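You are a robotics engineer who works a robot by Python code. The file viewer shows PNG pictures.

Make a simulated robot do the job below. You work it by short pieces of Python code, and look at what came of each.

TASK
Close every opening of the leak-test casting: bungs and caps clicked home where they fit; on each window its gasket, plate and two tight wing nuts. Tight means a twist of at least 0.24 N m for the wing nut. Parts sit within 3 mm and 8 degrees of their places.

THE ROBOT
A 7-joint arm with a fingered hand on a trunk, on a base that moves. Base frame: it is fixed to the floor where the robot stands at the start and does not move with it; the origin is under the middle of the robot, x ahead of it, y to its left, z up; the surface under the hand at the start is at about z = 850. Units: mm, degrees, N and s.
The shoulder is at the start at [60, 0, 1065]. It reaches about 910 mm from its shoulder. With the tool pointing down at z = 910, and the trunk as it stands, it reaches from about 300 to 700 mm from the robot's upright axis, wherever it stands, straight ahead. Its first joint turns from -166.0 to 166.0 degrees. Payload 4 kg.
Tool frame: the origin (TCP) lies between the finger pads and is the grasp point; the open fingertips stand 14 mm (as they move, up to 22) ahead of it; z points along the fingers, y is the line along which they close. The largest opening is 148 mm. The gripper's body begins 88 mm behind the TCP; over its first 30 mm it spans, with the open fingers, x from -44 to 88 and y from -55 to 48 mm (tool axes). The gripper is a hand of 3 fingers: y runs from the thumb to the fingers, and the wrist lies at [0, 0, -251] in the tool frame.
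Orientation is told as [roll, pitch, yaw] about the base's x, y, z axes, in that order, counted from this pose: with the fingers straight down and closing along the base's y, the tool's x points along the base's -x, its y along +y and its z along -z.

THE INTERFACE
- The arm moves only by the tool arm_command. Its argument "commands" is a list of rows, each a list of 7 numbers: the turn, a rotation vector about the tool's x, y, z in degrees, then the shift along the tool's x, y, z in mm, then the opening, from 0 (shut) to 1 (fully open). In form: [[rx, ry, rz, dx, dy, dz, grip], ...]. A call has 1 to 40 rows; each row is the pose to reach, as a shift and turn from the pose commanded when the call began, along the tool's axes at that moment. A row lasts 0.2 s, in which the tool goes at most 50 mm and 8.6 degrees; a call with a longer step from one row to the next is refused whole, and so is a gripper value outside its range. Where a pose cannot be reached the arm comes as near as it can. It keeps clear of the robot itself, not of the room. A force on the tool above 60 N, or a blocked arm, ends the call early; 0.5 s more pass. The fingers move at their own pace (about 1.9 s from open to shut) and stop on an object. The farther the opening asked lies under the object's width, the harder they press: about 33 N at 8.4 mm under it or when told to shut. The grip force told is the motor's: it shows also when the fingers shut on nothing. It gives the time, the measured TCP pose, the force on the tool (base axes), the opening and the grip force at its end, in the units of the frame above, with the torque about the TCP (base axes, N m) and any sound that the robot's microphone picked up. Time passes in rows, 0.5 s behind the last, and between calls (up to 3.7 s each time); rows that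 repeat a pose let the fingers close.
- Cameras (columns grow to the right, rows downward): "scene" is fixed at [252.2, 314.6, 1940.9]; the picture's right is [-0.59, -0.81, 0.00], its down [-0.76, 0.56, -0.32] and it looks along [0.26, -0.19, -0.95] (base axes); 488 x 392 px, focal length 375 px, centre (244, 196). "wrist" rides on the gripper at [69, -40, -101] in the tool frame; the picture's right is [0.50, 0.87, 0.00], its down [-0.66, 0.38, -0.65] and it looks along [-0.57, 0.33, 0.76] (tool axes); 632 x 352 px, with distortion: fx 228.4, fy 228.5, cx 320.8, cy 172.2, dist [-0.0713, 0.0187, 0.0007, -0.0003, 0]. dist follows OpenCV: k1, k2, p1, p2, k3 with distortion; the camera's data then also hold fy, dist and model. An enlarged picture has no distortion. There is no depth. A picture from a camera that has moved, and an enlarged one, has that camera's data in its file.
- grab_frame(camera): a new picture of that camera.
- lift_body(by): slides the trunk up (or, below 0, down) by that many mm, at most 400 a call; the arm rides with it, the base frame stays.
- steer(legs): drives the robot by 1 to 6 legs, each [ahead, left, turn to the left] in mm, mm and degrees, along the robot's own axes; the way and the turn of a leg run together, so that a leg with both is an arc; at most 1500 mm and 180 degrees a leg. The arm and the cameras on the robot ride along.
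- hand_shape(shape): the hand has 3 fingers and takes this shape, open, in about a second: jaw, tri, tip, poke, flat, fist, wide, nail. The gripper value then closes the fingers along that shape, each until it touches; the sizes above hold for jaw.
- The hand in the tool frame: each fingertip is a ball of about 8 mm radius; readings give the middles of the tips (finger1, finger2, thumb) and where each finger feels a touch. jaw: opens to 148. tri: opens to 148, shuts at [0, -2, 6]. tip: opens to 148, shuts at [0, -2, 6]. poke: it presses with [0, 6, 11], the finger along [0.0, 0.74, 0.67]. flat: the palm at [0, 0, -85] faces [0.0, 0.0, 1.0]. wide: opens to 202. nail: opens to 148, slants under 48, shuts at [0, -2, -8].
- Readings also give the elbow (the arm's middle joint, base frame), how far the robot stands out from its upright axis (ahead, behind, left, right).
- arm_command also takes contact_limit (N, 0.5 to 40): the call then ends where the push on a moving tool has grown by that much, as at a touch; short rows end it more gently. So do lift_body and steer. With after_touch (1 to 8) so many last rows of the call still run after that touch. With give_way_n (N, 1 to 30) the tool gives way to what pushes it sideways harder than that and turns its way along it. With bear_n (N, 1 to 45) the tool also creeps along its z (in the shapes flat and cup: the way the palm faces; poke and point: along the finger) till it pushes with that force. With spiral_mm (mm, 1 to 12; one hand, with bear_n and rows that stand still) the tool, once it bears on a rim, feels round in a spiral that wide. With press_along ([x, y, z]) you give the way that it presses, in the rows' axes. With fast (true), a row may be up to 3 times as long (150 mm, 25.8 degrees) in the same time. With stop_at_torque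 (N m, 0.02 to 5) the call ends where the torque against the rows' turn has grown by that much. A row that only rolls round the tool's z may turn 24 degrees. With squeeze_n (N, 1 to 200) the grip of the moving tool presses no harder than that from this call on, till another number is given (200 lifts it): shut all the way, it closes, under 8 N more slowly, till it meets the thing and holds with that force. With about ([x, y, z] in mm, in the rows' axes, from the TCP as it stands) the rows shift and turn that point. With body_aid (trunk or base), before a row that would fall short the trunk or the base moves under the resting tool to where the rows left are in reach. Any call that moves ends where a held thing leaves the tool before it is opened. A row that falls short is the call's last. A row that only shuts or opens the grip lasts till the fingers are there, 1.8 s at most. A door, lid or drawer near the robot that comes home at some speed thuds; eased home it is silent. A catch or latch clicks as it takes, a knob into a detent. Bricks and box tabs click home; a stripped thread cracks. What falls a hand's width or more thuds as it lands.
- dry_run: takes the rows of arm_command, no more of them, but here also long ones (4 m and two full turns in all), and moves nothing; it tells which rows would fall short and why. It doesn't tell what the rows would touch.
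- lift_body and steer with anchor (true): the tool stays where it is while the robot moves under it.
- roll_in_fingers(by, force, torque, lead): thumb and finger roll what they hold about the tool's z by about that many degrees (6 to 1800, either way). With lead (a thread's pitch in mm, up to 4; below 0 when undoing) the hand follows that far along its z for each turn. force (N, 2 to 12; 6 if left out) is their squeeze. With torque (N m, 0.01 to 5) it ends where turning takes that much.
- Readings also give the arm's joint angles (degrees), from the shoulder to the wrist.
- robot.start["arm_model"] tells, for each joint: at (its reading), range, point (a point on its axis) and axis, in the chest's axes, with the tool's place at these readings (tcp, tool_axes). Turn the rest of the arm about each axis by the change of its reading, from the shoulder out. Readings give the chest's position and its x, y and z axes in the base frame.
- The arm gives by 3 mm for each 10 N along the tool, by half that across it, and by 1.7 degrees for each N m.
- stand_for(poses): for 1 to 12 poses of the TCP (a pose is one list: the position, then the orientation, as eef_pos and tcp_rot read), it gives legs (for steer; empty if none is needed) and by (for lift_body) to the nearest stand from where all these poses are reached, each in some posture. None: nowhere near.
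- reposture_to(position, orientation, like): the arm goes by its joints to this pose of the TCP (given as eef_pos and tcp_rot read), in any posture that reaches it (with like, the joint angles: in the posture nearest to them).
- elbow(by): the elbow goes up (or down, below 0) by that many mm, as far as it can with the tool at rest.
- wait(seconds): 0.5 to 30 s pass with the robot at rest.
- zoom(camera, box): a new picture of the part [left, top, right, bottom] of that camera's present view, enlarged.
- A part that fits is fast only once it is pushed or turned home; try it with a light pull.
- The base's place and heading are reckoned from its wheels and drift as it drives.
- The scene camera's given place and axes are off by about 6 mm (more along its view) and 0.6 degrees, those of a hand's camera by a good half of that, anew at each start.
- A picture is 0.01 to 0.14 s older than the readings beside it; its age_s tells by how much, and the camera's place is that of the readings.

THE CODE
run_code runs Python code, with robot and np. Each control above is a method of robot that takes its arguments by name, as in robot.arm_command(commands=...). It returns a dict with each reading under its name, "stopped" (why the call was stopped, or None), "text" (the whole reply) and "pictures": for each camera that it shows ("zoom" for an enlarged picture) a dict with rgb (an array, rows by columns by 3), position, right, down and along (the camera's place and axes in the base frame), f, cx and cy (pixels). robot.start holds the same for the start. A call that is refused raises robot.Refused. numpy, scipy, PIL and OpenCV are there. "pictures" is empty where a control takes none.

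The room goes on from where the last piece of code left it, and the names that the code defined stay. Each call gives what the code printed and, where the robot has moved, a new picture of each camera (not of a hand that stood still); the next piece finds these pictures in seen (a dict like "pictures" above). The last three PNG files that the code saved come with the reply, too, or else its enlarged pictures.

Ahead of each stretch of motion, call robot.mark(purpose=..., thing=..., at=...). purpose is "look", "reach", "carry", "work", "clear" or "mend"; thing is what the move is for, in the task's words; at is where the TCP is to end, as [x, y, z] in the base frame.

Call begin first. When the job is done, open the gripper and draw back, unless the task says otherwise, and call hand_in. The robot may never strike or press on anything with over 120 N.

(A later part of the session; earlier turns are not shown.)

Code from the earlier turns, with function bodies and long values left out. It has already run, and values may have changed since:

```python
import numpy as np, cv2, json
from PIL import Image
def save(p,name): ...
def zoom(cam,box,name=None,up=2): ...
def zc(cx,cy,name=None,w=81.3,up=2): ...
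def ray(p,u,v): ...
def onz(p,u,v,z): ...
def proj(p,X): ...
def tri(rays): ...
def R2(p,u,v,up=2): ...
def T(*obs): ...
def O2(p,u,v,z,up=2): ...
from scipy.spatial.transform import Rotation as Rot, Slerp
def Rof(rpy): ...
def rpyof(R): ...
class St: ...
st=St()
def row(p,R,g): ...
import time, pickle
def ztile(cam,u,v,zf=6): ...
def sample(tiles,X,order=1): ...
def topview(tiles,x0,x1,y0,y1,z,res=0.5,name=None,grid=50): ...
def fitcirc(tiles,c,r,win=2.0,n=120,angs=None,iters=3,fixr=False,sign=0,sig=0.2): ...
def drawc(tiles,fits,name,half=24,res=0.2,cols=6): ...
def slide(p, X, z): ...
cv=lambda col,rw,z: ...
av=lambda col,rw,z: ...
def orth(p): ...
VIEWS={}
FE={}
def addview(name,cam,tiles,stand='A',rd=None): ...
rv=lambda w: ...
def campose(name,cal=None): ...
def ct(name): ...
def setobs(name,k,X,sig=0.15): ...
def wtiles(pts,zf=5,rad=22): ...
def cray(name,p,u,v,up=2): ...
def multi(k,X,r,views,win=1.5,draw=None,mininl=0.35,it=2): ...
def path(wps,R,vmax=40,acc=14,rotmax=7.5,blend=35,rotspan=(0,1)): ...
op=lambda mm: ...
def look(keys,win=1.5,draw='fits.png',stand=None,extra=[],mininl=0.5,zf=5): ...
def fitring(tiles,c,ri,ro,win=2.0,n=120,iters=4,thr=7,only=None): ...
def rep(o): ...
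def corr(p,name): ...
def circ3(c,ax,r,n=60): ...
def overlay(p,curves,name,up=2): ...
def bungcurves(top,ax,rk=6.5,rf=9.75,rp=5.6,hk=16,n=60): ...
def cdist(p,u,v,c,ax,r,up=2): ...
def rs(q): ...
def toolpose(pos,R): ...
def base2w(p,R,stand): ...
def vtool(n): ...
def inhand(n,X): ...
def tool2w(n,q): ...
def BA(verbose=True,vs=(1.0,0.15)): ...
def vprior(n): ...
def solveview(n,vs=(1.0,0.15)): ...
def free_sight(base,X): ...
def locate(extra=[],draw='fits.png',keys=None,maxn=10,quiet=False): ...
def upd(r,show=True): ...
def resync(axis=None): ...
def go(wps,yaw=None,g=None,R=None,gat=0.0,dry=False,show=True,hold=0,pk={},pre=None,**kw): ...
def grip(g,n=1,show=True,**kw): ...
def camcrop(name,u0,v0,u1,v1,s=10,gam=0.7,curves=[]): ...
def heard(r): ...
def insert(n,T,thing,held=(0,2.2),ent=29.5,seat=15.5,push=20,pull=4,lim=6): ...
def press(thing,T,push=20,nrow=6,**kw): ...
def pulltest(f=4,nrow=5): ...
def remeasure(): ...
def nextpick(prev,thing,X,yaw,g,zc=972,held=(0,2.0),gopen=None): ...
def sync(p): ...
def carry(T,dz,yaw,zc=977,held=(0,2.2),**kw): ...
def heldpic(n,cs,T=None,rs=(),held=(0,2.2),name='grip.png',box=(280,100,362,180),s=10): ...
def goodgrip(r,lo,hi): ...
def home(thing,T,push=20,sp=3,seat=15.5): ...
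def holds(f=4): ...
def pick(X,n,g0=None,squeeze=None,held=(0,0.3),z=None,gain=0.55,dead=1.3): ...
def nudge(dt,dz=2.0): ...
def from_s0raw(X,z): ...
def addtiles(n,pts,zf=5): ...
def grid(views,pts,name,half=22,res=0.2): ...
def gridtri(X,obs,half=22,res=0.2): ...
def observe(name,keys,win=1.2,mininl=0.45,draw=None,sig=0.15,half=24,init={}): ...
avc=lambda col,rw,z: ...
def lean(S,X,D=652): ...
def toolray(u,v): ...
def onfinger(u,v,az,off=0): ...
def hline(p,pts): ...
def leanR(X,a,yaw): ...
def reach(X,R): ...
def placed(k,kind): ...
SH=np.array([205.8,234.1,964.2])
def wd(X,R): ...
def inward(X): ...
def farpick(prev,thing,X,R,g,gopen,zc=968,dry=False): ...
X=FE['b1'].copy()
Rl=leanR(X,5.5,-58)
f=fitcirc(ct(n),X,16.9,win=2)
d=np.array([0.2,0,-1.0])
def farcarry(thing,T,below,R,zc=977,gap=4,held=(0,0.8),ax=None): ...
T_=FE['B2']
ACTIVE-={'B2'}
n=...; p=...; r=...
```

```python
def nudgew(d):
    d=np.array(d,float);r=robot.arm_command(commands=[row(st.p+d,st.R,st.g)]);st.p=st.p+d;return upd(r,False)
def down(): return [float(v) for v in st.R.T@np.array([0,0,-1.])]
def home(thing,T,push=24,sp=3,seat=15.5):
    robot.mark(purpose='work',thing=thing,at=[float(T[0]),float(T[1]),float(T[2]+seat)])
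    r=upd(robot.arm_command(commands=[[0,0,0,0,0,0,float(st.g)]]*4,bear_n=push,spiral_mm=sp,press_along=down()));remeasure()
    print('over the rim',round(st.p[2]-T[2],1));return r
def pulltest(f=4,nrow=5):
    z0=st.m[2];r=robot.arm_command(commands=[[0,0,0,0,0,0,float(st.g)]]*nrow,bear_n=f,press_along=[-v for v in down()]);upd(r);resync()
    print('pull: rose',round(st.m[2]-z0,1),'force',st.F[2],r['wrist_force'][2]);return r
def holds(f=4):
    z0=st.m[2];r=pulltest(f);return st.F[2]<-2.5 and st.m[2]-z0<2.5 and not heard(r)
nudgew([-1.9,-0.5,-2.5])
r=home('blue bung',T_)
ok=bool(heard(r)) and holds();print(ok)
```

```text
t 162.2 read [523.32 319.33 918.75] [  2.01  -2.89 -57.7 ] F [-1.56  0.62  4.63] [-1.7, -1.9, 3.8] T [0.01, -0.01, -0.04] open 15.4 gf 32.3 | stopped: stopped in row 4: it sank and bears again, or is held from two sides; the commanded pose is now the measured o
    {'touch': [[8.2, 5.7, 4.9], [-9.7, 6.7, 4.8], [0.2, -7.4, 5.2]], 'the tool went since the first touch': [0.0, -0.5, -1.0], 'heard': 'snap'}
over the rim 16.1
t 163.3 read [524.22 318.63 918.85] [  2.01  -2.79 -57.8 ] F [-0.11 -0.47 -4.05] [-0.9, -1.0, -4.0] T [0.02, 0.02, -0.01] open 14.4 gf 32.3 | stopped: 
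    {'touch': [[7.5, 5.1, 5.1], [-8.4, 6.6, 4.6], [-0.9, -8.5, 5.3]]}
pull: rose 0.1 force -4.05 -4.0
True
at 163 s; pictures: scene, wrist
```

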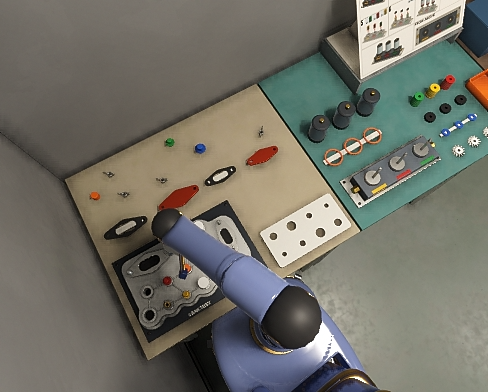

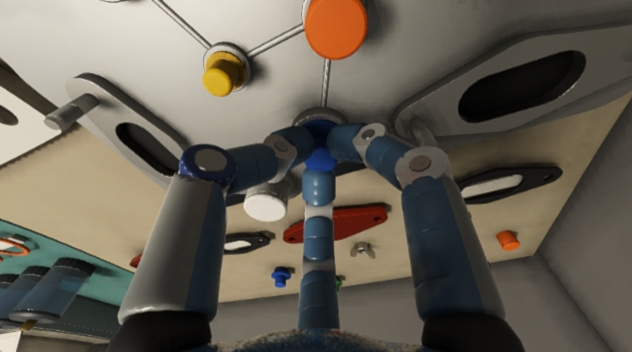

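```python
n,p,R=locate(draw=None,extra=[FE['tB'],FE['tC']]);st.p[:2]=(st.p[:2]+p[:2])/2
X=FE['b2'].copy();ACTIVE-={'b2'}
r=nextpick('blue bung','blue bung',X+[0,0,14.8],-55,op(40),held=(0,0.3),zc=968,gopen=op(36))
n,p,R=locate(extra=[X],draw=None)
f=fitcirc(ct(n),X,16.9,win=2);print(f,'flange in hand',inhand(n,f['c']),inhand(n,X))
heldpic(n,[],X,[16.9],box=(260,100,382,200),s=6)
```

```text
w30 located [525.01 317.8  918.71] [  2.    -2.8  -57.82] cmd [524.15 318.79 919.85] from ['kS2', 'tD', 'pL1', 'pL2', 'kY2', 'o2'] worst 0.23
t 168.1 read [767.22 112.13 881.45] [ -0.09   0.   -54.8 ] F [-1.1  0.   0.4] [-1.1, 0.0, 0.4] T [-0.01, -0.03, 0.0] open 40.1 gf 0.0 | stopped: 
w31 located [767.65 111.4  881.09] [ -0.09  -0.02 -54.85] cmd [768.48 113.01 881.55] from [] worst 0.00
{'c': array([769.01, 113.86, 866.75]), 'r': np.float64(16.88768417481671), 'inl': np.float64(0.7166666666666667), 'rms': 0.08500289915990941} flange in hand [ 1.24  2.55 14.34] [ 0.85  1.93 14.34]
at 168 s; pictures: scene, wrist, grip.png
```

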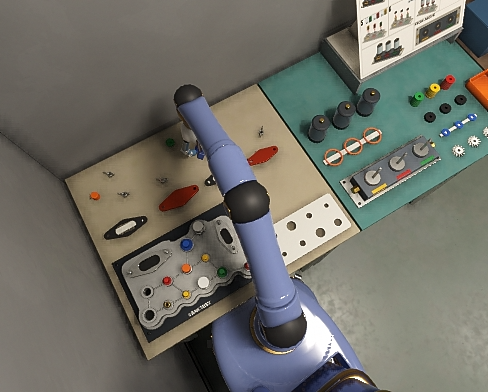

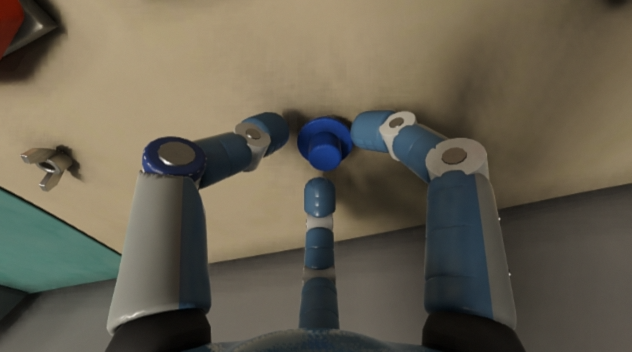

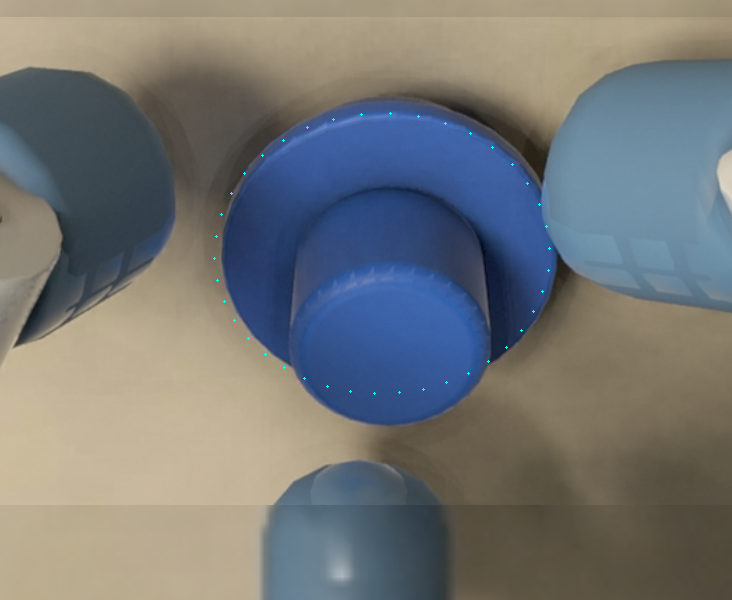

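```python
r=pick(f['c'],n,op(36),z=X[2]+15.0,gain=0.65)
T_=FE['B1'];ACTIVE-={'B1'}
if goodgrip(r,11,21):
    robot.mark(purpose='carry',thing='blue bung',at=[float(T_[0]),float(T_[1]),float(T_[2]+16)])
    r=carry(T_,34,-10,held=(0,0.8))
    n,p,R=locate(extra=[st.p-[0,0,5],st.p-[0,0,25]],draw=None)
    G=tool2w(n,[0,0.8,6]);print('grip centre - bore',G-T_)
    im=camcrop(n,270,95,372,195,s=8,curves=[circ3(T_,[0,0,1],14,40),circ3(G+[0,0,6.5],[0,0,1],8.3,40),circ3(G-[0,0,9],[0,0,1],16.9,40)]);Image.fromarray(im).save('grip.png')
    print(st.last['elbow'],st.last['joint angles'])
```

```text
t 170.0 read [767.42 113.63 880.85] [ -0.09  -0.1  -54.8 ] F [-0.8 -0.7  0.2] [-0.8, -0.7, 0.2] T [0.02, -0.01, -0.01] open 15.7 gf 23.3 | stopped: 
    {'touch': [[9.1, 4.8, 4.5], [-7.0, 4.5, 5.0], [0.9, -10.2, 4.4]]}
grip ok [[11.4, 8.2, 5.0], [-11.8, 6.5, 4.5], [0.1, -14.4, 4.4]]
t 174.3 read [428.32 501.73 931.28] [ -0.29  -0.01 -10.1 ] F [ 0.6  0.4 -0.3] [0.6, 0.4, -0.3] T [0.0, 0.01, -0.02] open 15.7 gf 22.9 | stopped: 
    {'touch': [[9.5, 5.4, 5.8], [-7.3, 4.3, 4.9], [0.7, -10.3, 5.3]]}
w32 located [429.79 502.13 931.47] [ -0.21  -0.07 -10.04] cmd [428.24 499.64 932.87] from ['kS2', 'tA', 'tB', 'pL1', 'S1'] worst 0.48
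grip centre - bore [ 1.55  2.47 26.6 ]
[240.9, 262.5, 1301.0] [-14.2, 2.1, 37.3, 115.9, -1.6, 62.7, -28.1]
at 174 s; pictures: scene, wrist, grip.png
```

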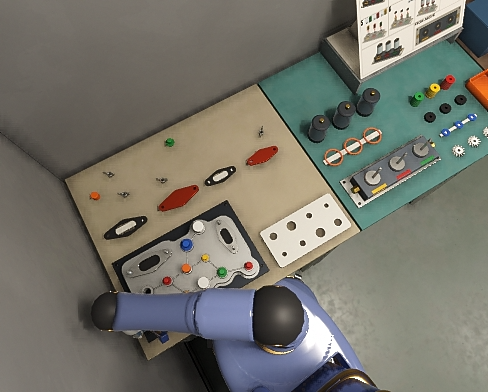

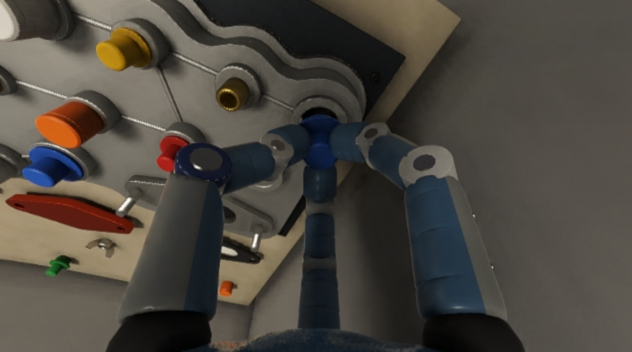

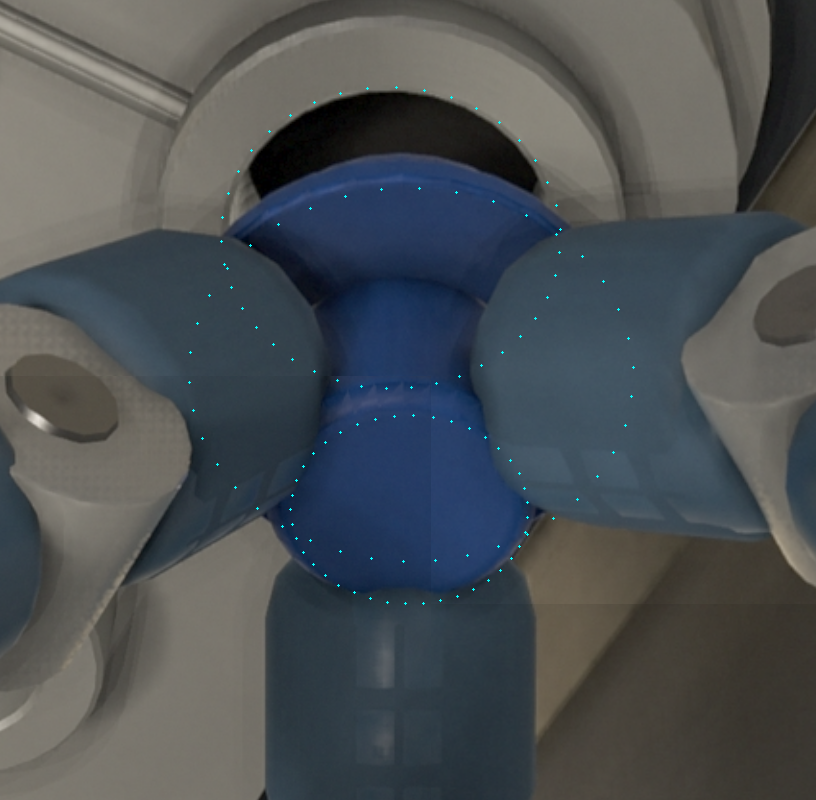

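```python
nudgew([-0.6,-1.3,-0.7])
r=home('blue bung',T_)
ok=bool(heard(r)) and holds();print(ok)
if ok:
    X=FE['g2'].copy();ACTIVE-={'g2'};Rl=leanR(X,4,-35)
    r=farpick('blue bung','green bung',X+[0,0,15.0],Rl,op(40),op(32),zc=970)
    n,p,R=locate(extra=[X],draw=None)
    f=fitcirc(ct(n),X,14.0,win=2);print(f,'flange in hand',inhand(n,f['c']),inhand(n,X),'knob',inhand(n,f['c']+[0,0,9]))
    heldpic(n,[],X,[14],box=(260,100,382,200),s=6);print(st.last['chest position'],st.last['joint angles'])
```

```text
t 178.1 read [429.92 501.93 914.38] [ -0.39   0.09 -10.  ] F [1.09 0.43 5.13] [-0.8, -2.9, 3.9] T [-0.02, 0.04, 0.02] open 17.2 gf 33.2 | stopped: stopped in row 4: it sank and bears again, or is held from two sides; the commanded pose is now the measured o
    {'touch': [[9.1, 5.0, 5.7], [-7.0, 4.1, 5.2], [0.0, -10.1, 3.7]], 'the tool went since the first touch': [0.7, 0.5, -1.3], 'heard': 'snap'}
over the rim 15.4
t 179.3 read [429.92 501.93 914.88] [ -0.39   0.09 -10.  ] F [-0.76 -1.89 -4.63] [-2.0, -2.8, -5.4] T [-0.03, -0.01, 0.01] open 17.1 gf 33.3 | stopped: 
    {'touch': [[8.7, 4.8, 4.5], [-7.0, 4.2, 4.7], [0.1, -9.2, 3.8]]}
pull: rose 0.5 force -4.63 -5.4
True
wrist distance 646 every row is in reach
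t 185.2 read [844.12 178.43 881.67] [  2.01  -3.3  -34.8 ] F [-0.5 -0.2  0.1] [-0.5, -0.2, 0.1] T [0.0, -0.04, 0.0] open 41.1 gf 0.2 | stopped: 
w33 located [844.47 178.81 881.01] [  2.09  -3.35 -34.81] cmd [842.82 178.58 881.68] from [] worst 0.00
{'c': array([843.31, 178.84, 866.68]), 'r': np.float64(13.873589406977501), 'inl': np.float64(0.7833333333333333), 'rms': 0.07340119060124181} flange in hand [ 1.81 -1.15 14.22] [ 1.7  -1.14 14.22] knob [ 1.28 -0.82  5.24]
[144.5, 231.2, 964.2] [8.4, 55.6, 10.6, 40.2, -8.8, 80.8, -57.0]
at 185 s; pictures: scene, wrist, grip.png
```

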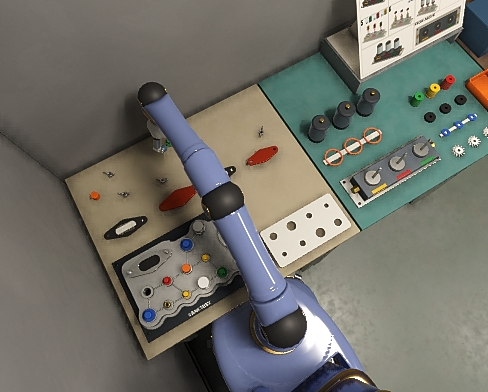

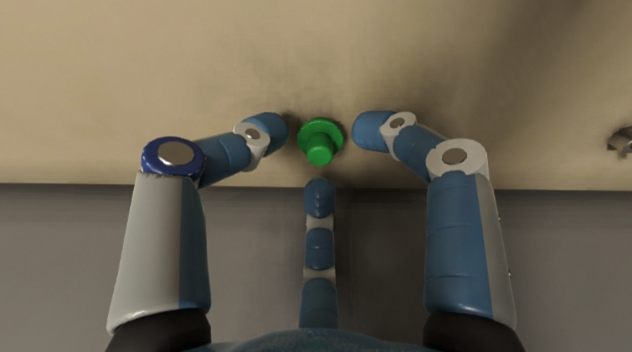

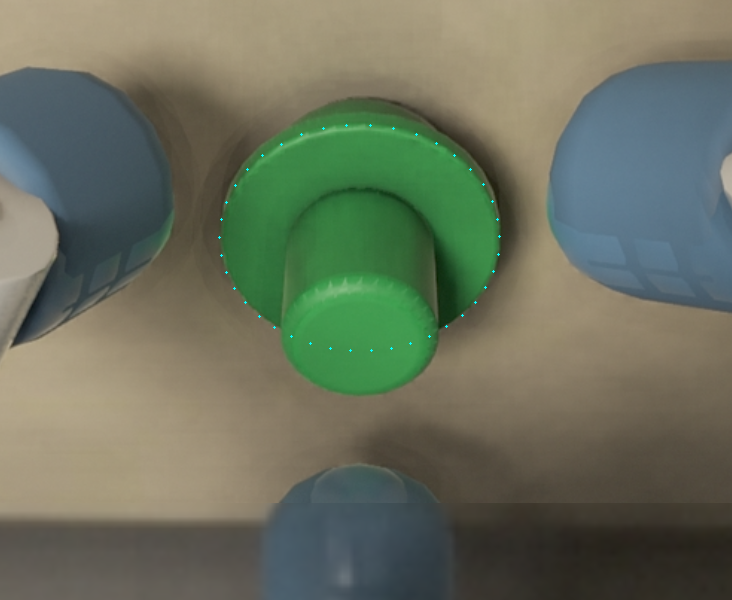

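```python
r=pick(f['c']+[-0.4,0,0],n,op(36),z=X[2]+14.6,gain=0.65,dead=1.0)
T_=FE['G1'];ACTIVE-={'G1'}
if goodgrip(r,7,17):
    Rc=rv(np.array([0,0,15.]))@Rl
    r=farcarry('green bung',T_,24.0,Rc)
    n,p,R=locate(extra=[st.p-[0,0,5],st.p-[0,0,25]],draw=None)
    G=tool2w(n,[0,0.8,6]);print('grip centre - bore',G-T_)
    im=camcrop(n,270,95,372,195,s=8,curves=[circ3(T_,[0,0,1],11,40),circ3(G+[0,0,7],[0,0,1],6.4,40),circ3(G-[0,0,8.5],[0,0,1],14,40)]);Image.fromarray(im).save('grip.png')
```

```text
t 187.0 read [842.32 178.73 881.87] [  2.01  -3.3  -34.8 ] F [ 0.4 -0.4 -0.8] [0.4, -0.4, -0.8] T [0.03, 0.03, -0.02] open 12.1 gf 32.7 | stopped: 
    {'touch': [[5.8, 4.2, 5.0], [-6.8, 4.3, 4.9], [-1.6, -6.9, 3.7]]}
grip ok [[9.5, 6.3, 5.1], [-10.5, 7.5, 5.1], [0.5, -11.5, 3.6]]
wrist distance 645
t 190.8 read [479.62 470.53 937.08] [  2.01  -3.5  -20.1 ] F [-0.4  0.3  0.3] [-0.4, 0.3, 0.3] T [0.03, -0.05, 0.01] open 12.0 gf 33.2 | stopped: 
    {'touch': [[4.6, 2.5, 5.3], [-7.8, 4.1, 5.0], [-1.0, -7.3, 4.9]]}
w34 located [480.18 470.36 936.32] [  2.02  -3.67 -20.2 ] cmd [481.2  472.02 938.78] from ['S1', 'kR1', 'kS2', 'kY2', 'pL2'] worst 0.83
grip centre - bore [-1.01 -1.67 25.54]
at 191 s; pictures: scene, wrist, grip.png
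```

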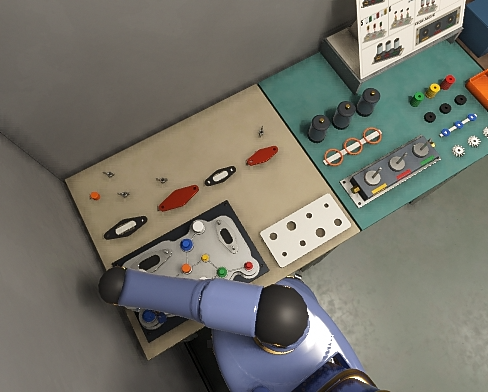

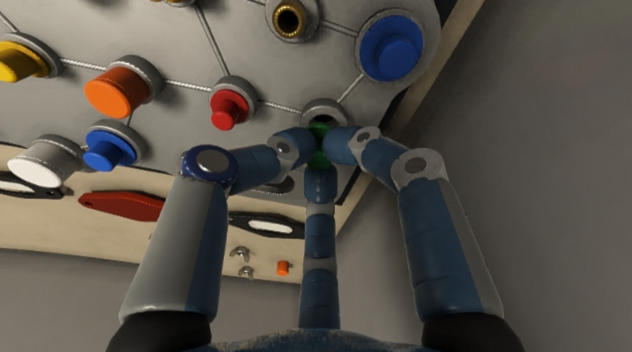

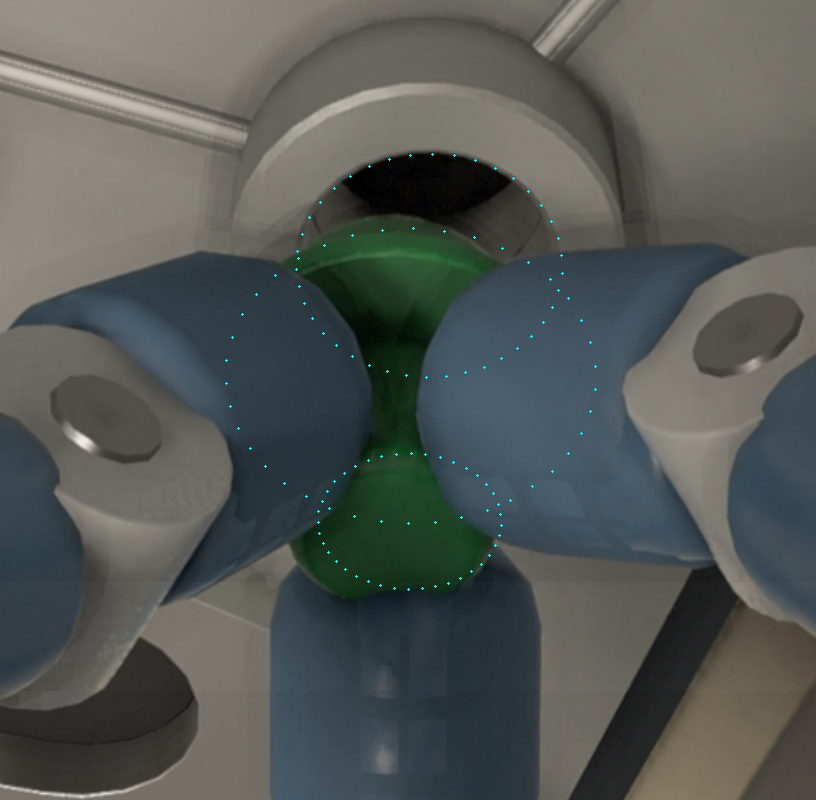

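```python
nudgew([-0.8,2.2,-0.3])
r=home('green bung',T_)
ok=bool(heard(r)) and holds();print(ok)
if ok:
    FE['o2']=slide(ct('s0')[0],FE['o2'],873.0)
    X=FE['o2'].copy();ACTIVE-={'o2'};Rl=leanR(X,7.5,-10)
    r=farpick('green bung','orange cap',[X[0],X[1],870.5],Rl,op(42),op(30),zc=970)
    n,p,R=locate(extra=[X,FE['nA'],FE['nB']],draw=None)
    f=fitcirc(ct(n),X,11.08,win=2);print(f,'top in hand',inhand(n,f['c']),inhand(n,X),'grip level',inhand(n,f['c']-[0,0,8.5]))
    heldpic(n,[],X,[11.08],box=(260,100,382,200),s=6);print(st.last['chest position'],st.last['joint angles'])
```

```text
t 196.0 read [478.72 474.23 920.18] [  2.31  -4.5  -20.1 ] F [1.24 0.52 6.2 ] [0.1, -2.5, 3.6] T [-0.02, 0.02, -0.03] open 12.8 gf 32.9 | stopped: stopped in row 4: it sank and bears again, or is held from two sides; the commanded pose is now the measured o
    {'touch': [[4.8, 2.9, 4.2], [-8.4, 4.1, 3.7], [-1.6, -7.7, 4.3]], 'the tool went since the first touch': [0.5, 0.4, -7.6], 'heard': 'snap'}
over the rim 15.4
t 197.2 read [478.72 474.13 920.58] [  2.31  -4.5  -20.1 ] F [ 0.14 -0.55 -4.52] [-0.1, -0.8, -4.0] T [-0.04, 0.05, -0.03] open 12.7 gf 33.2 | stopped: 
    {'touch': [[4.5, 3.0, 4.7], [-7.7, 3.8, 5.4], [-1.4, -6.8, 4.3]]}
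pull: rose 0.4 force -4.52 -4.0
True
wrist distance 646 every row is in reach
t 201.7 read [825.23 456.03 870.43] [  3.81  -6.51 -10.3 ] F [ 0.3 -0.4 -0.2] [0.3, -0.4, -0.2] T [0.0, 0.01, 0.0] open 43.3 gf 0.1 | stopped: 
w35 located [825.33 456.38 870.66] [  3.88  -6.55 -10.19] cmd [825.11 457.96 870.5 ] from [] worst 0.00
{'c': array([824.82, 458.62, 873.  ]), 'r': np.float64(10.963525869318497), 'inl': np.float64(0.9166666666666666), 'rms': 0.11757715830337631} top in hand [ 0.62  2.27 -2.27] [-0.45  2.35 -2.15] grip level [1.59 1.7  6.15]
[144.5, 231.3, 964.2] [-12.8, 57.1, 20.8, 41.0, -18.2, 76.5, -53.8]
at 202 s; pictures: scene, wrist, grip.png
```

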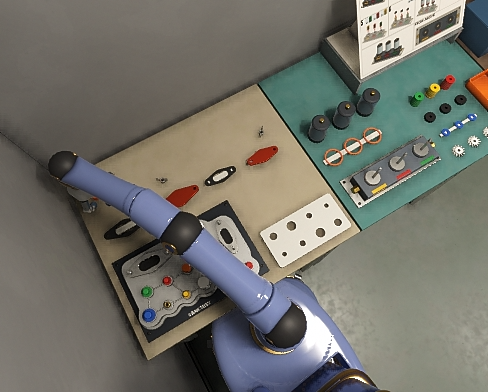

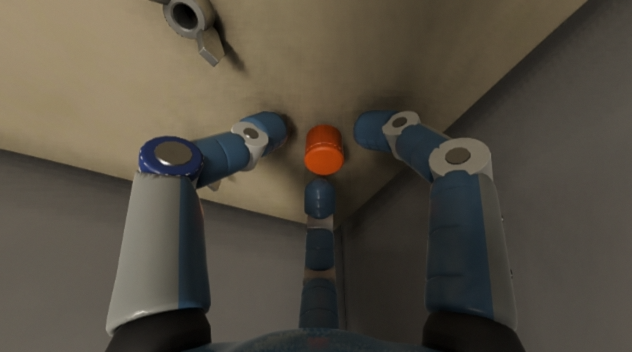

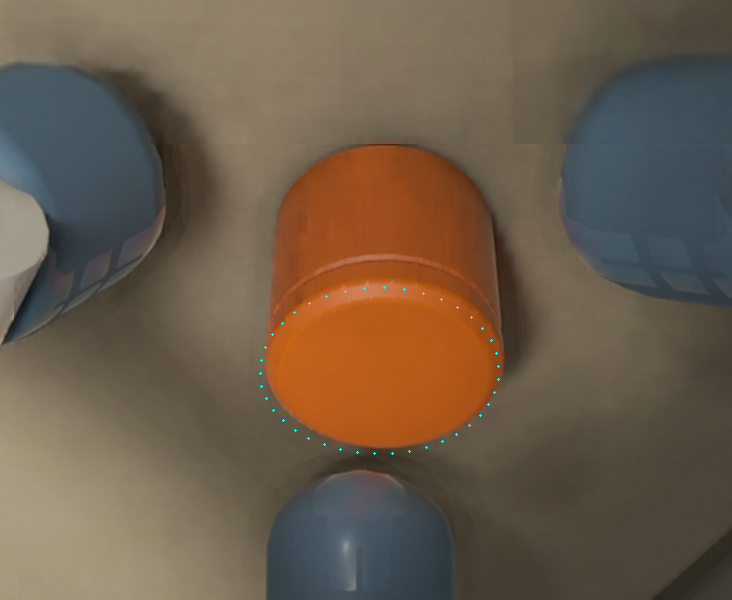

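```python
nutviewB=n
r=pick(f['c']+[-0.3,-0.2,0],n,op(38),z=869.6,gain=0.6,dead=1.0)
T_=FE['S1'];ACTIVE-={'S1'}
ACTIVE|={placed('B1','bung'),placed('B2','bung'),placed('G1','bung')}
if goodgrip(r,15,25):
    Rc=rv(np.array([0,0,-25.]))@Rl
    r=farcarry('orange cap',T_,13.0,Rc,gap=5,zc=970)
    n,p,R=locate(extra=[st.p-[0,0,5],st.p-[0,0,25]],draw='fits.png')
    G=tool2w(n,[0,0.8,6]);print('grip centre - spigot',G-T_)
    im=camcrop(n,270,95,372,195,s=8,curves=[circ3(T_,[0,0,1],7,40),circ3(G+[0,0,8.5],[0,0,1],11.08,40),circ3(G-[0,0,12.5],[0,0,1],11.08,40)]);Image.fromarray(im).save('grip.png')
```

```text
t 203.4 read [825.03 458.43 870.73] [  3.81  -6.51 -10.3 ] F [ 0.1 -0.1 -0.5] [0.1, -0.1, -0.5] T [0.03, 0.0, -0.01] open 18.1 gf 33.2 | stopped: 
    {'touch': [[11.0, 6.8, 4.7], [-6.9, 4.1, 3.7], [1.2, -10.1, 4.7]]}
grip ok [[14.2, 9.8, 4.8], [-11.0, 5.9, 4.1], [-0.2, -15.0, 5.8]]
wrist distance 645
t 206.9 read [415.82 445.43 941.47] [  4.21  -6.6  -35.1 ] F [ 0.2 -0.4  0. ] [0.2, -0.4, 0.0] T [0.01, 0.01, 0.02] open 18.8 gf 23.3 | stopped: 
    {'touch': [[12.1, 5.2, 5.4], [-6.0, 4.5, 3.8], [1.1, -10.2, 4.8]]}
w36 located [417.95 445.57 941.78] [  4.27  -6.56 -35.08] cmd [419.54 445.22 940.72] from ['kY1', 'kB1', 'kL2', 'kR1', 'kG1', 'kG2', 'tA', 'tB', 'kY2'] worst 0.80
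grip centre - spigot [-1.55  0.4  19.07]
at 207 s; pictures: scene, wrist, fits.png, grip.png
```

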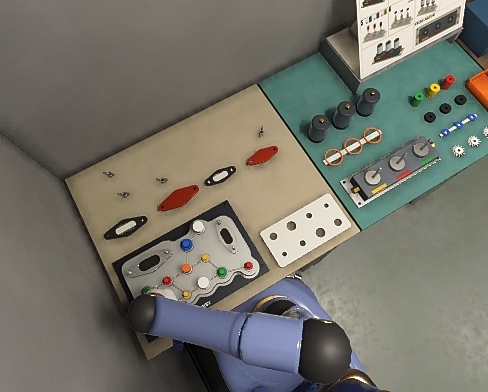

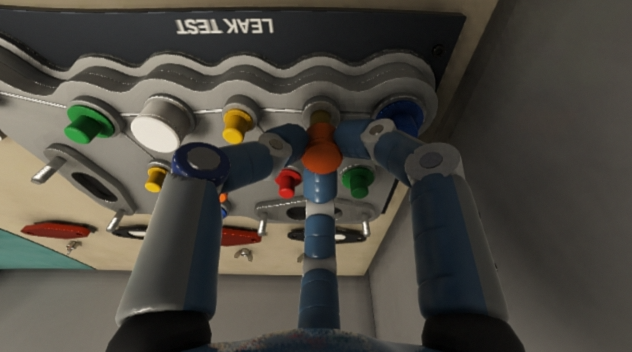

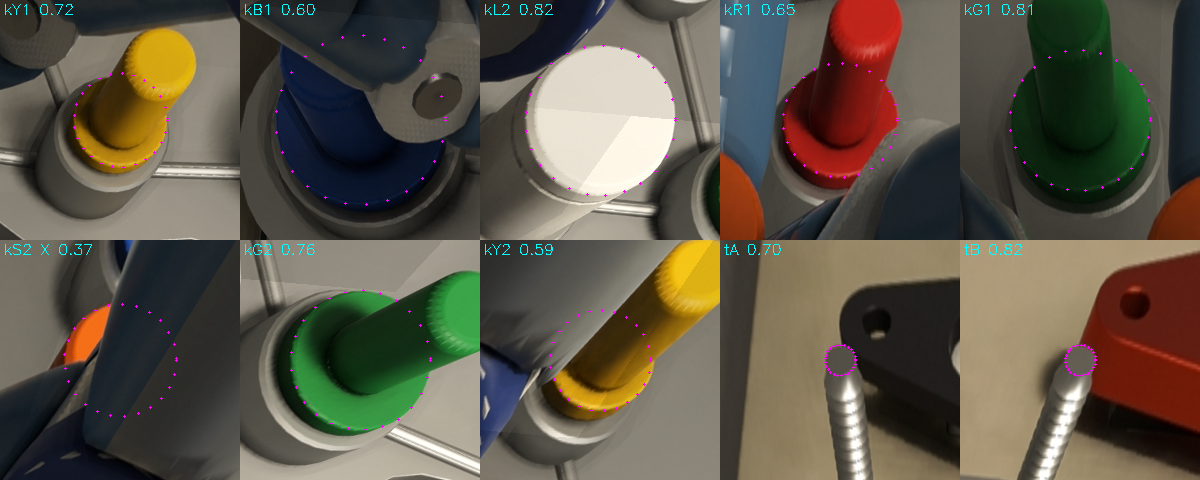

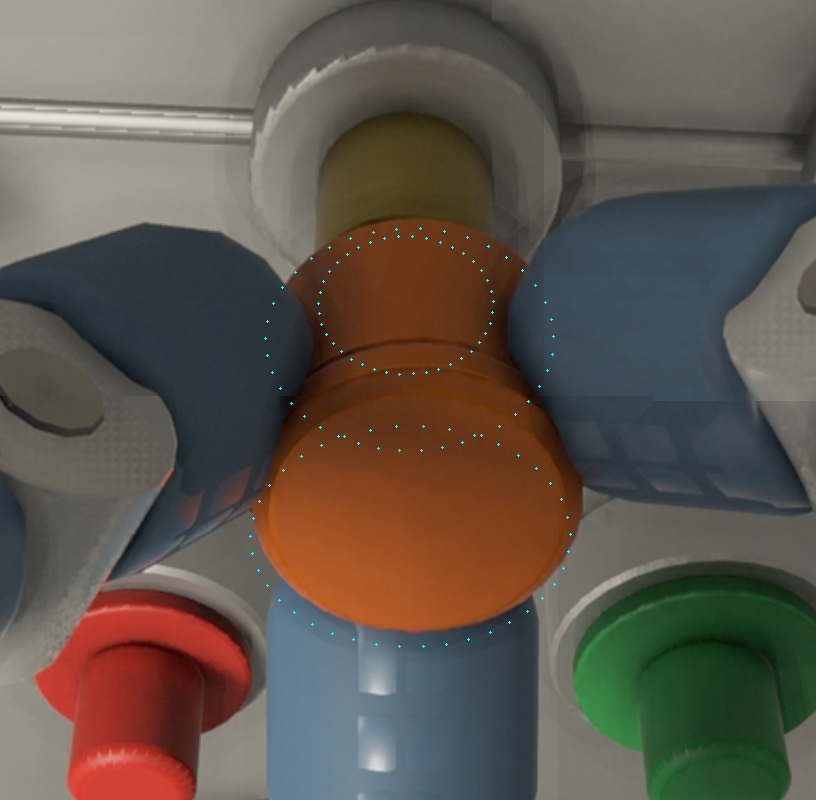

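```python
Bpt=G-[0.8,0,12.5]
Rn=Slerp([0,1],Rot.from_matrix([st.R,Rof([0,0,-35])]))(0.8).as_matrix()
off=st.R.T@(Bpt-p)
Pn=T_+[0,0,3.5]-Rn@off
st.p=st.p+0.7*(p-st.p)
r=go([Pn],R=Rn)
n,p,R=locate(extra=[st.p-[0,0,5],st.p-[0,0,25]],draw=None)
Bp=p+R@off;print('cap mouth - spigot',Bp-T_)
im=camcrop(n,270,95,372,195,s=8,curves=[circ3(T_,[0,0,1],7,40),circ3(Bp+[0,0,21],[0,0,1],11.08,40),circ3(Bp,[0,0,1],11.08,40)]);Image.fromarray(im).save('grip.png')
if np.linalg.norm((Bp-T_)[:2])<1.8:
    r=home('orange cap',T_,seat=0)
    ok=bool(heard(r)) and holds();print(ok)
```

```text
t 207.6 read [420.82 444.03 938.07] [  1.11  -1.1  -34.9 ] F [-0.1  0.  -0.2] [-0.1, 0.0, -0.2] T [0.03, 0.0, 0.03] open 18.8 gf 22.9 | stopped: 
    {'touch': [[11.8, 4.8, 5.5], [-5.9, 4.1, 3.9], [1.0, -11.3, 5.2]]}
w37 located [422.78 444.49 938.55] [  1.19  -1.18 -34.81] cmd [422.22 445.   938.65] from ['kB1', 'kL2', 'kR1', 'kG1', 'kG2', 'tA', 'tB', 'kY1'] worst 0.46
cap mouth - spigot [ 0.6  -0.38  3.4 ]
t 214.2 read [422.02 445.43 915.27] [  1.31  -0.9  -34.8 ] F [-0.09 -0.24  5.67] [-1.4, -1.5, 4.5] T [-0.02, 0.05, -0.01] open 20.6 gf 33.2 | stopped: stopped in row 4: it sank and bears again, or is held from two sides; the commanded pose is now the measured o
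    {'touch': [[10.6, 6.1, 3.6], [-7.0, 2.5, 3.6], [1.8, -10.5, 4.0]], 'the tool went since the first touch': [0.7, -0.5, -1.6], 'heard': 'snap'}
over the rim -1.9
t 215.4 read [422.42 444.53 918.97] [  1.31  -0.9  -34.8 ] F [-0.31 -0.62 -0.89] [0.5, 0.6, -0.3] T [0.01, 0.01, 0.01] open 20.4 gf 32.7 | stopped: 
    {'touch': [[10.4, 7.1, 4.5], [-7.3, 2.1, 4.1], [1.6, -10.7, 4.1]], 'heard': 'pop'}
pull: rose 3.7 force -0.89 -0.3
False
at 215 s; pictures: scene, wrist, grip.png
```

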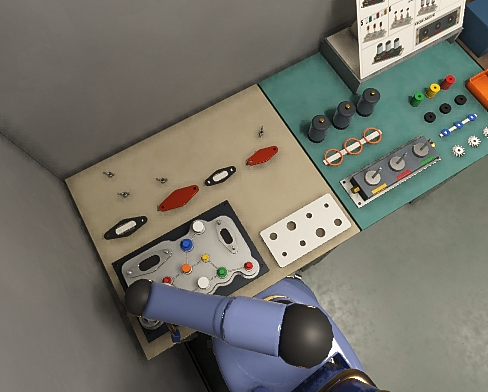

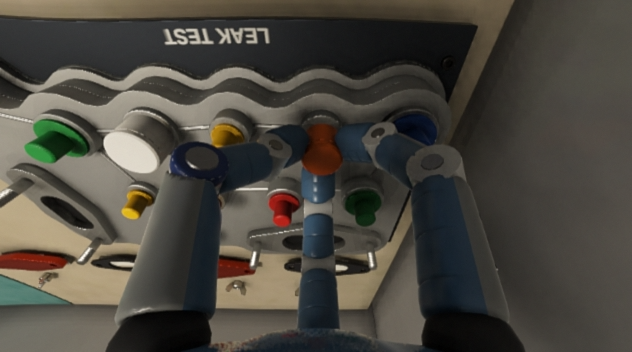

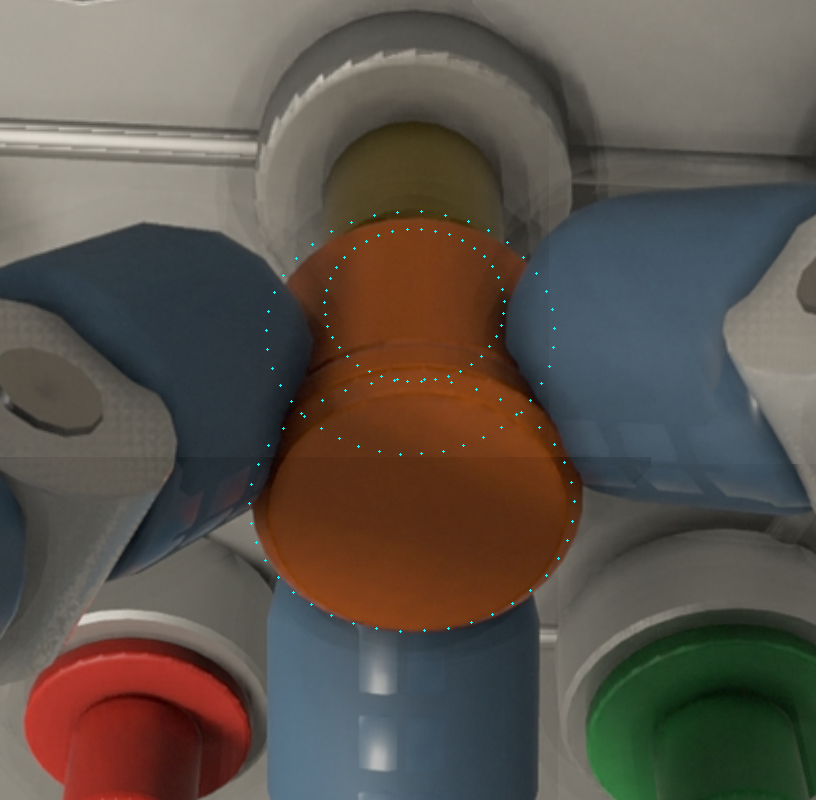

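```python
remeasure()
robot.mark(purpose='mend',thing='orange cap',at=[float(T_[0]),float(T_[1]),938])
r=go([[422.6,444.8,938.5]])
r=home('orange cap',T_,seat=0,push=26)
ok=bool(heard(r)) and holds();print(ok)
```

```text
t 216.3 read [423.52 444.73 938.97] [  1.31  -0.9  -34.8 ] F [-0.2 -1.3 -0.4] [-0.2, -1.3, -0.4] T [-0.01, -0.01, 0.0] open 20.4 gf 33.0 | stopped: 
    {'touch': [[11.3, 7.0, 3.6], [-6.6, 4.2, 4.1], [0.9, -11.0, 3.9]]}
t 221.8 read [423.92 443.83 914.77] [  0.81  -0.   -34.6 ] F [-0.76 -0.41  4.71] [-0.4, -0.9, 4.1] T [0.0, -0.02, -0.06] open 20.5 gf 33.2 | stopped: stopped in row 4: it sank and bears again, or is held from two sides; the commanded pose is now the measured o
    {'touch': [[10.8, 6.8, 4.2], [-6.1, 3.3, 3.6], [0.7, -10.8, 3.7]], 'the tool went since the first touch': [0.0, 0.1, -0.8], 'heard': 'snap'}
over the rim -2.1
t 223.2 read [422.02 445.03 919.77] [  0.91  -0.   -34.6 ] F [ 0.16 -0.26 -0.98] [-0.5, 0.7, -0.4] T [0.03, 0.02, 0.02] open 20.4 gf 33.0 | stopped: 
    {'touch': [[10.6, 6.4, 3.7], [-6.0, 2.7, 4.1], [0.6, -11.0, 4.0]], 'heard': 'pop'}
pull: rose 5.0 force -0.98 -0.4
False
at 223 s; pictures: scene, wrist
```

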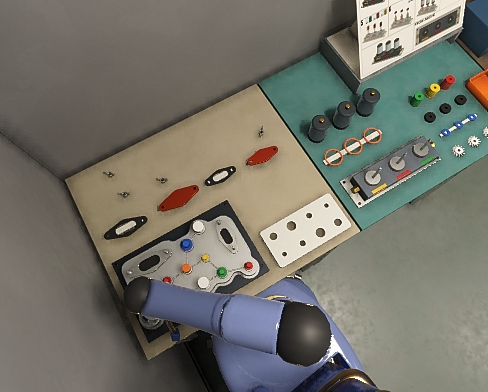

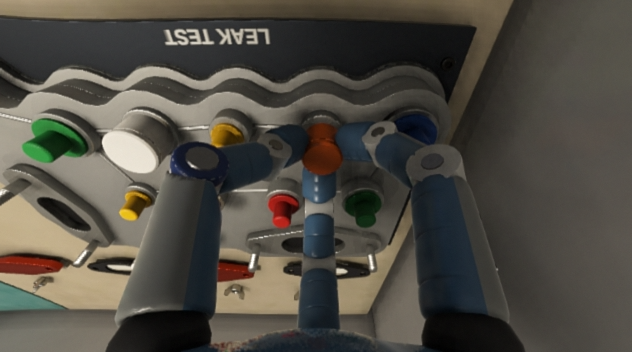

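```python
remeasure();print(st.p)
robot.mark(purpose='mend',thing='orange cap',at=[float(T_[0]),float(T_[1]),941])
r=go([[422.2,445.0,941]])
r=home('orange cap',T_,seat=0,push=30)
def slowpull(dz):
    d=np.array([0,0,dz]);r=robot.arm_command(commands=[row(st.p+d*k,st.R,st.g) for k in(0.5,1,1,1)]);st.p=st.p+d;return upd(r)
if heard(r): r=slowpull(1.2)
```

```text
[423.42 444.8  919.15]
t 224.1 read [421.52 443.43 942.37] [  0.91  -0.1  -34.7 ] F [ 0.3 -0.4 -0.7] [0.3, -0.4, -0.7] T [0.01, 0.01, -0.01] open 20.4 gf 33.1 | stopped: 
    {'touch': [[11.2, 6.9, 4.3], [-6.1, 2.2, 4.5], [0.7, -11.2, 4.3]]}
t 230.8 read [423.82 444.53 914.87] [  0.11   1.   -34.7 ] F [ 1.32 -1.53  4.4 ] [-1.0, -2.6, 3.5] T [-0.03, 0.04, 0.01] open 20.3 gf 33.3 | stopped: stopped in row 4: it sank and bears again, or is held from two sides; the commanded pose is now the measured o
    {'touch': [[11.5, 7.4, 4.6], [-5.5, 3.1, 3.3], [1.2, -11.1, 4.0]], 'the tool went since the first touch': [1.0, -0.2, -1.3], 'heard': 'snap'}
over the rim -2.3
t 231.7 read [423.72 444.53 915.17] [  0.11   1.   -34.7 ] F [-0.58 -0.9   0.92] [-1.2, -1.0, 0.4] T [0.0, 0.02, 0.0] open 20.3 gf 32.7 | stopped: 
    {'touch': [[11.0, 7.2, 3.6], [-5.3, 3.0, 4.3], [1.0, -10.7, 3.7]]}
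at 232 s; pictures: scene, wrist
```

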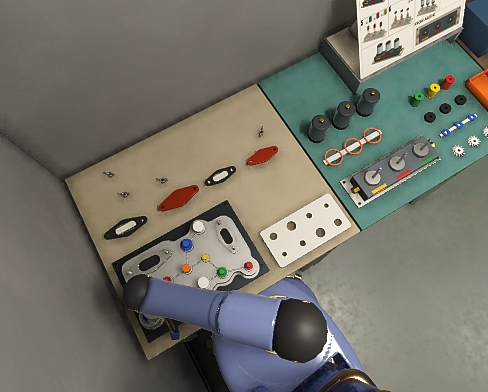

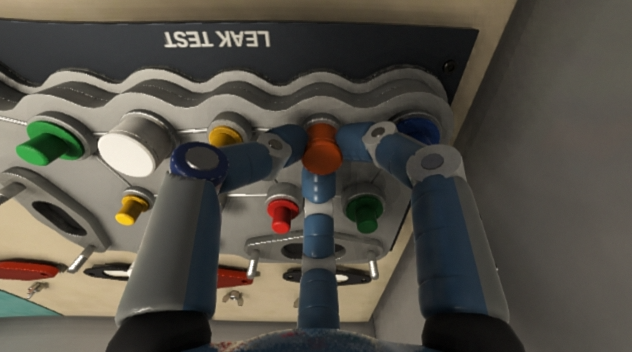

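```python
r=slowpull(1.9)
if not heard(r) and st.F[2]>-3.3 and st.m[2]<917.5: r=slowpull(0.9)
```

```text
t 232.6 read [423.42 444.13 915.07] [  0.11   1.   -34.7 ] F [-1.74  0.84 -5.13] [-2.8, 1.0, -5.9] T [-0.02, 0.04, 0.0] open 20.2 gf 33.1 | stopped: 
    {'touch': [[11.5, 7.3, 3.0], [-7.0, 3.0, 3.1], [0.8, -11.4, 4.4]]}
at 233 s; pictures: scene, wrist
```

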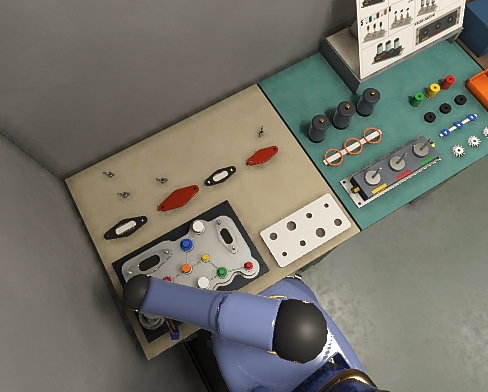

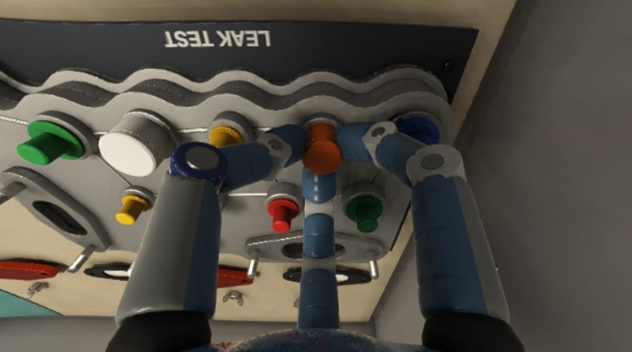

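```python
n,p,R=locate(extra=[FE['tA']-[0,0,12],FE['tB']-[0,0,12],FE['tC']-[0,0,12],FE['tD']-[0,0,12]],draw='fits.png')
for vn in('w26','w27','w29','w30','w32','w34','w36','w37',n): rep(observe(vn,['tA','tB','tC'],mininl=0.6)) if False else observe(vn,['tA','tB','tC'],mininl=0.6)
for vn in('w27',): VIEWS[vn]['obs'].pop('pL1',None);VIEWS[vn]['obs'].pop('b2',None)
t0=time.time();sg=BA(2);print(time.time()-t0)
for k in ['tA','tB','tC','tD','gL1','gL2','pL1','pL2','gS1','gS2','pS1','pS2']: print(k,FE[k],[v for v in VIEWS if k in VIEWS[v]['obs']])
for a,b in[('tA','tB'),('gL1','gL2'),('pL1','pL2'),('tC','tD'),('gS1','gS2'),('pS1','pS2')]:
    d=FE[a]-FE[b];print(a,b,np.linalg.norm(d).round(2),np.degrees(np.arctan2(d[1],d[0])).round(2))
```

```text
w38 located [424.62 444.35 914.89] [  0.23   0.98 -34.66] cmd [424.36 444.35 917.63] from ['kB1', 'kL2', 'kR1', 'kG1', 'kG2', 'tA', 'tB', 'kY2'] worst 0.58
scene [ 3.05 -2.18 -5.4  -0.05 -0.45  0.11] mount [ 1.29  1.73  1.05 -0.26 -0.23 -0.19] +- [0.39 1.44 1.62 0.06 0.05 0.05] base {'B': array([ 2.13,  2.85,  0.37, -0.  , -0.01, -0.03])}
  s0 42 rms 0.08 worst gS1 0.25 
  w0 17 rms 0.07 worst y2 0.17 [ 0.47  0.22  0.39  0.   -0.04 -0.02]
  w1 6 rms 0.12 worst y1 0.29 [-0.76  0.62  0.29  0.01  0.08 -0.03]
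  w2 3 rms 0.06 worst r1 0.09 [-0.61  0.67  0.26  0.08  0.02 -0.02]
  w3 10 rms 0.05 worst L2 0.12 [-1.84 -0.29 -0.33  0.03  0.06  0.02]
  w4 7 rms 0.05 worst w1 0.11 [-0.36 -0.3   1.82 -0.   -0.06 -0.02]
  w5 7 rms 0.05 worst o1 0.11 [-0.33  0.01  1.21  0.06 -0.03  0.07]
  w6 5 rms 0.05 worst B2 0.08 [-2.07 -0.3   0.66  0.03 -0.   -0.01]
  w7 3 rms 0.04 worst Y1 0.06 [-0.98 -0.45 -0.22 -0.01  0.01 -0.04]
  w8 7 rms 0.11 worst y2 0.28 [-0.88 -0.01 -0.5   0.05  0.03 -0.03]
  w9 7 rms 0.12 worst y2 0.26 [0.12 1.07 0.19 0.08 0.03 0.  ]
  w10 7 rms 0.10 worst y2 0.22 [-0.73  0.06  1.32 -0.01  0.1   0.  ]
  w11 9 rms 0.13 worst G2 0.25 [0.26 0.32 0.47 0.07 0.02 0.09]
  w12 4 rms 0.09 worst w1 0.13 [-0.09  0.53  0.06 -0.04  0.04 -0.03]
  w13 8 rms 0.07 worst w1 0.18 [-0.94 -0.35  0.48 -0.08  0.1  -0.01]
  w15 5 rms 0.02 worst B2 0.04 [-0.83  0.61  0.98  0.03  0.03 -0.  ]
  w16 5 rms 0.07 worst L2 0.13 [-0.88 -0.68  0.44  0.04  0.03  0.03]
  w18 8 rms 0.04 worst o1 0.07 [ 0.04 -0.39  1.43 -0.05  0.08 -0.06]
  w19 7 rms 0.05 worst o1 0.12 [-0.97  0.4   0.17 -0.02  0.1   0.03]
  w20 2 rms 0.03 worst h3 0.04 [ 0.27  0.86 -0.3   0.07 -0.02 -0.04]
  w21 8 rms 0.17 worst kL2 0.28 [-0.18 -0.15 -0.13  0.06  0.03  0.04]
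  w22 7 rms 0.08 worst kY1 0.20 [-2.08  0.33  0.55 -0.03  0.08  0.04]
  s1 11 rms 0.10 worst kY2 0.25 
  w23 5 rms 0.07 worst gS2 0.09 [-1.34 -0.88 -0.17  0.09  0.1   0.02]
  w24 9 rms 0.29 worst gS1 0.86 [-1.46  1.19 -0.53  0.08  0.08 -0.05]
  w25 4 rms 0.05 worst b1 0.08 [-0.3  -0.77 -0.37 -0.01  0.04 -0.06]
  w26 8 rms 0.03 worst gL2 0.05 [ 0.    0.71  0.49 -0.03  0.01  0.01]
  w27 7 rms 0.02 worst B2 0.02 [-0.72 -0.74  0.42  0.02  0.02  0.02]
  w29 7 rms 0.05 worst tB 0.08 [ 0.28  0.08  0.71 -0.   -0.01 -0.1 ]
  w30 6 rms 0.03 worst kS2 0.05 [0.33 1.43 0.27 0.07 0.04 0.04]
  w32 5 rms 0.07 worst kS2 0.12 [-1.3  -0.77  0.48 -0.1   0.05  0.02]
  w34 5 rms 0.26 worst kR1 0.55 [-0.28  0.18  0.51 -0.06  0.06 -0.08]
  w36 9 rms 0.15 worst kY2 0.42 [-0.99 -0.13 -0.42  0.07  0.    0.04]
  w37 8 rms 0.06 worst kY1 0.15 [-1.32  0.05  0.86  0.11  0.08  0.01]
  w38 9 rms 0.04 worst kY2 0.07 [-1.28 -0.42  0.21 -0.03  0.03 -0.04]
8.132478713989258
tA [551.24 483.07 926.41] ['s0', 'w32', 'w36', 'w37', 'w38']
tB [539.97 373.58 926.41] ['s0', 'w29', 'w32', 'w36', 'w37', 'w38']
tC [523.27 209.48 926.38] ['s0', 'w38']
tD [439.76 217.98 926.38] ['s0', 'w3', 'w4', 'w11', 'w13', 'w15', 'w16', 'w21', 'w22', 'w26', 'w27', 'w29', 'w30']
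gL1 [694.31 488.12 864.68] ['s0']
gL2 [675.18 380.09 864.68] ['s0', 'w26']
pL1 [672.73 312.79 869.38] ['s0', 'w29', 'w30', 'w32']
pL2 [665.83 203.02 869.38] ['s0', 'w24', 'w26', 'w27', 'w29', 'w30', 'w34']
gS1 [659.26 157.37 864.31] ['s0', 'w23', 'w24']
gS2 [651.01  73.68 864.31] ['s0', 'w23', 'w24', 'w26', 'w27']
pS1 [637.23  11.09 869.32] ['s0', 'w24', 'w25', 'w26', 'w27']
pS2 [627.13 -72.24 869.32] ['s0', 'w24', 'w25']
tA tB 110.07 84.12
gL1 gL2 109.71 79.96
pL1 pL2 109.99 86.41
tC tD 83.94 -5.81
gS1 gS2 84.1 84.37
pS1 pS2 83.94 83.09
at 233 s; pictures: fits.png
```

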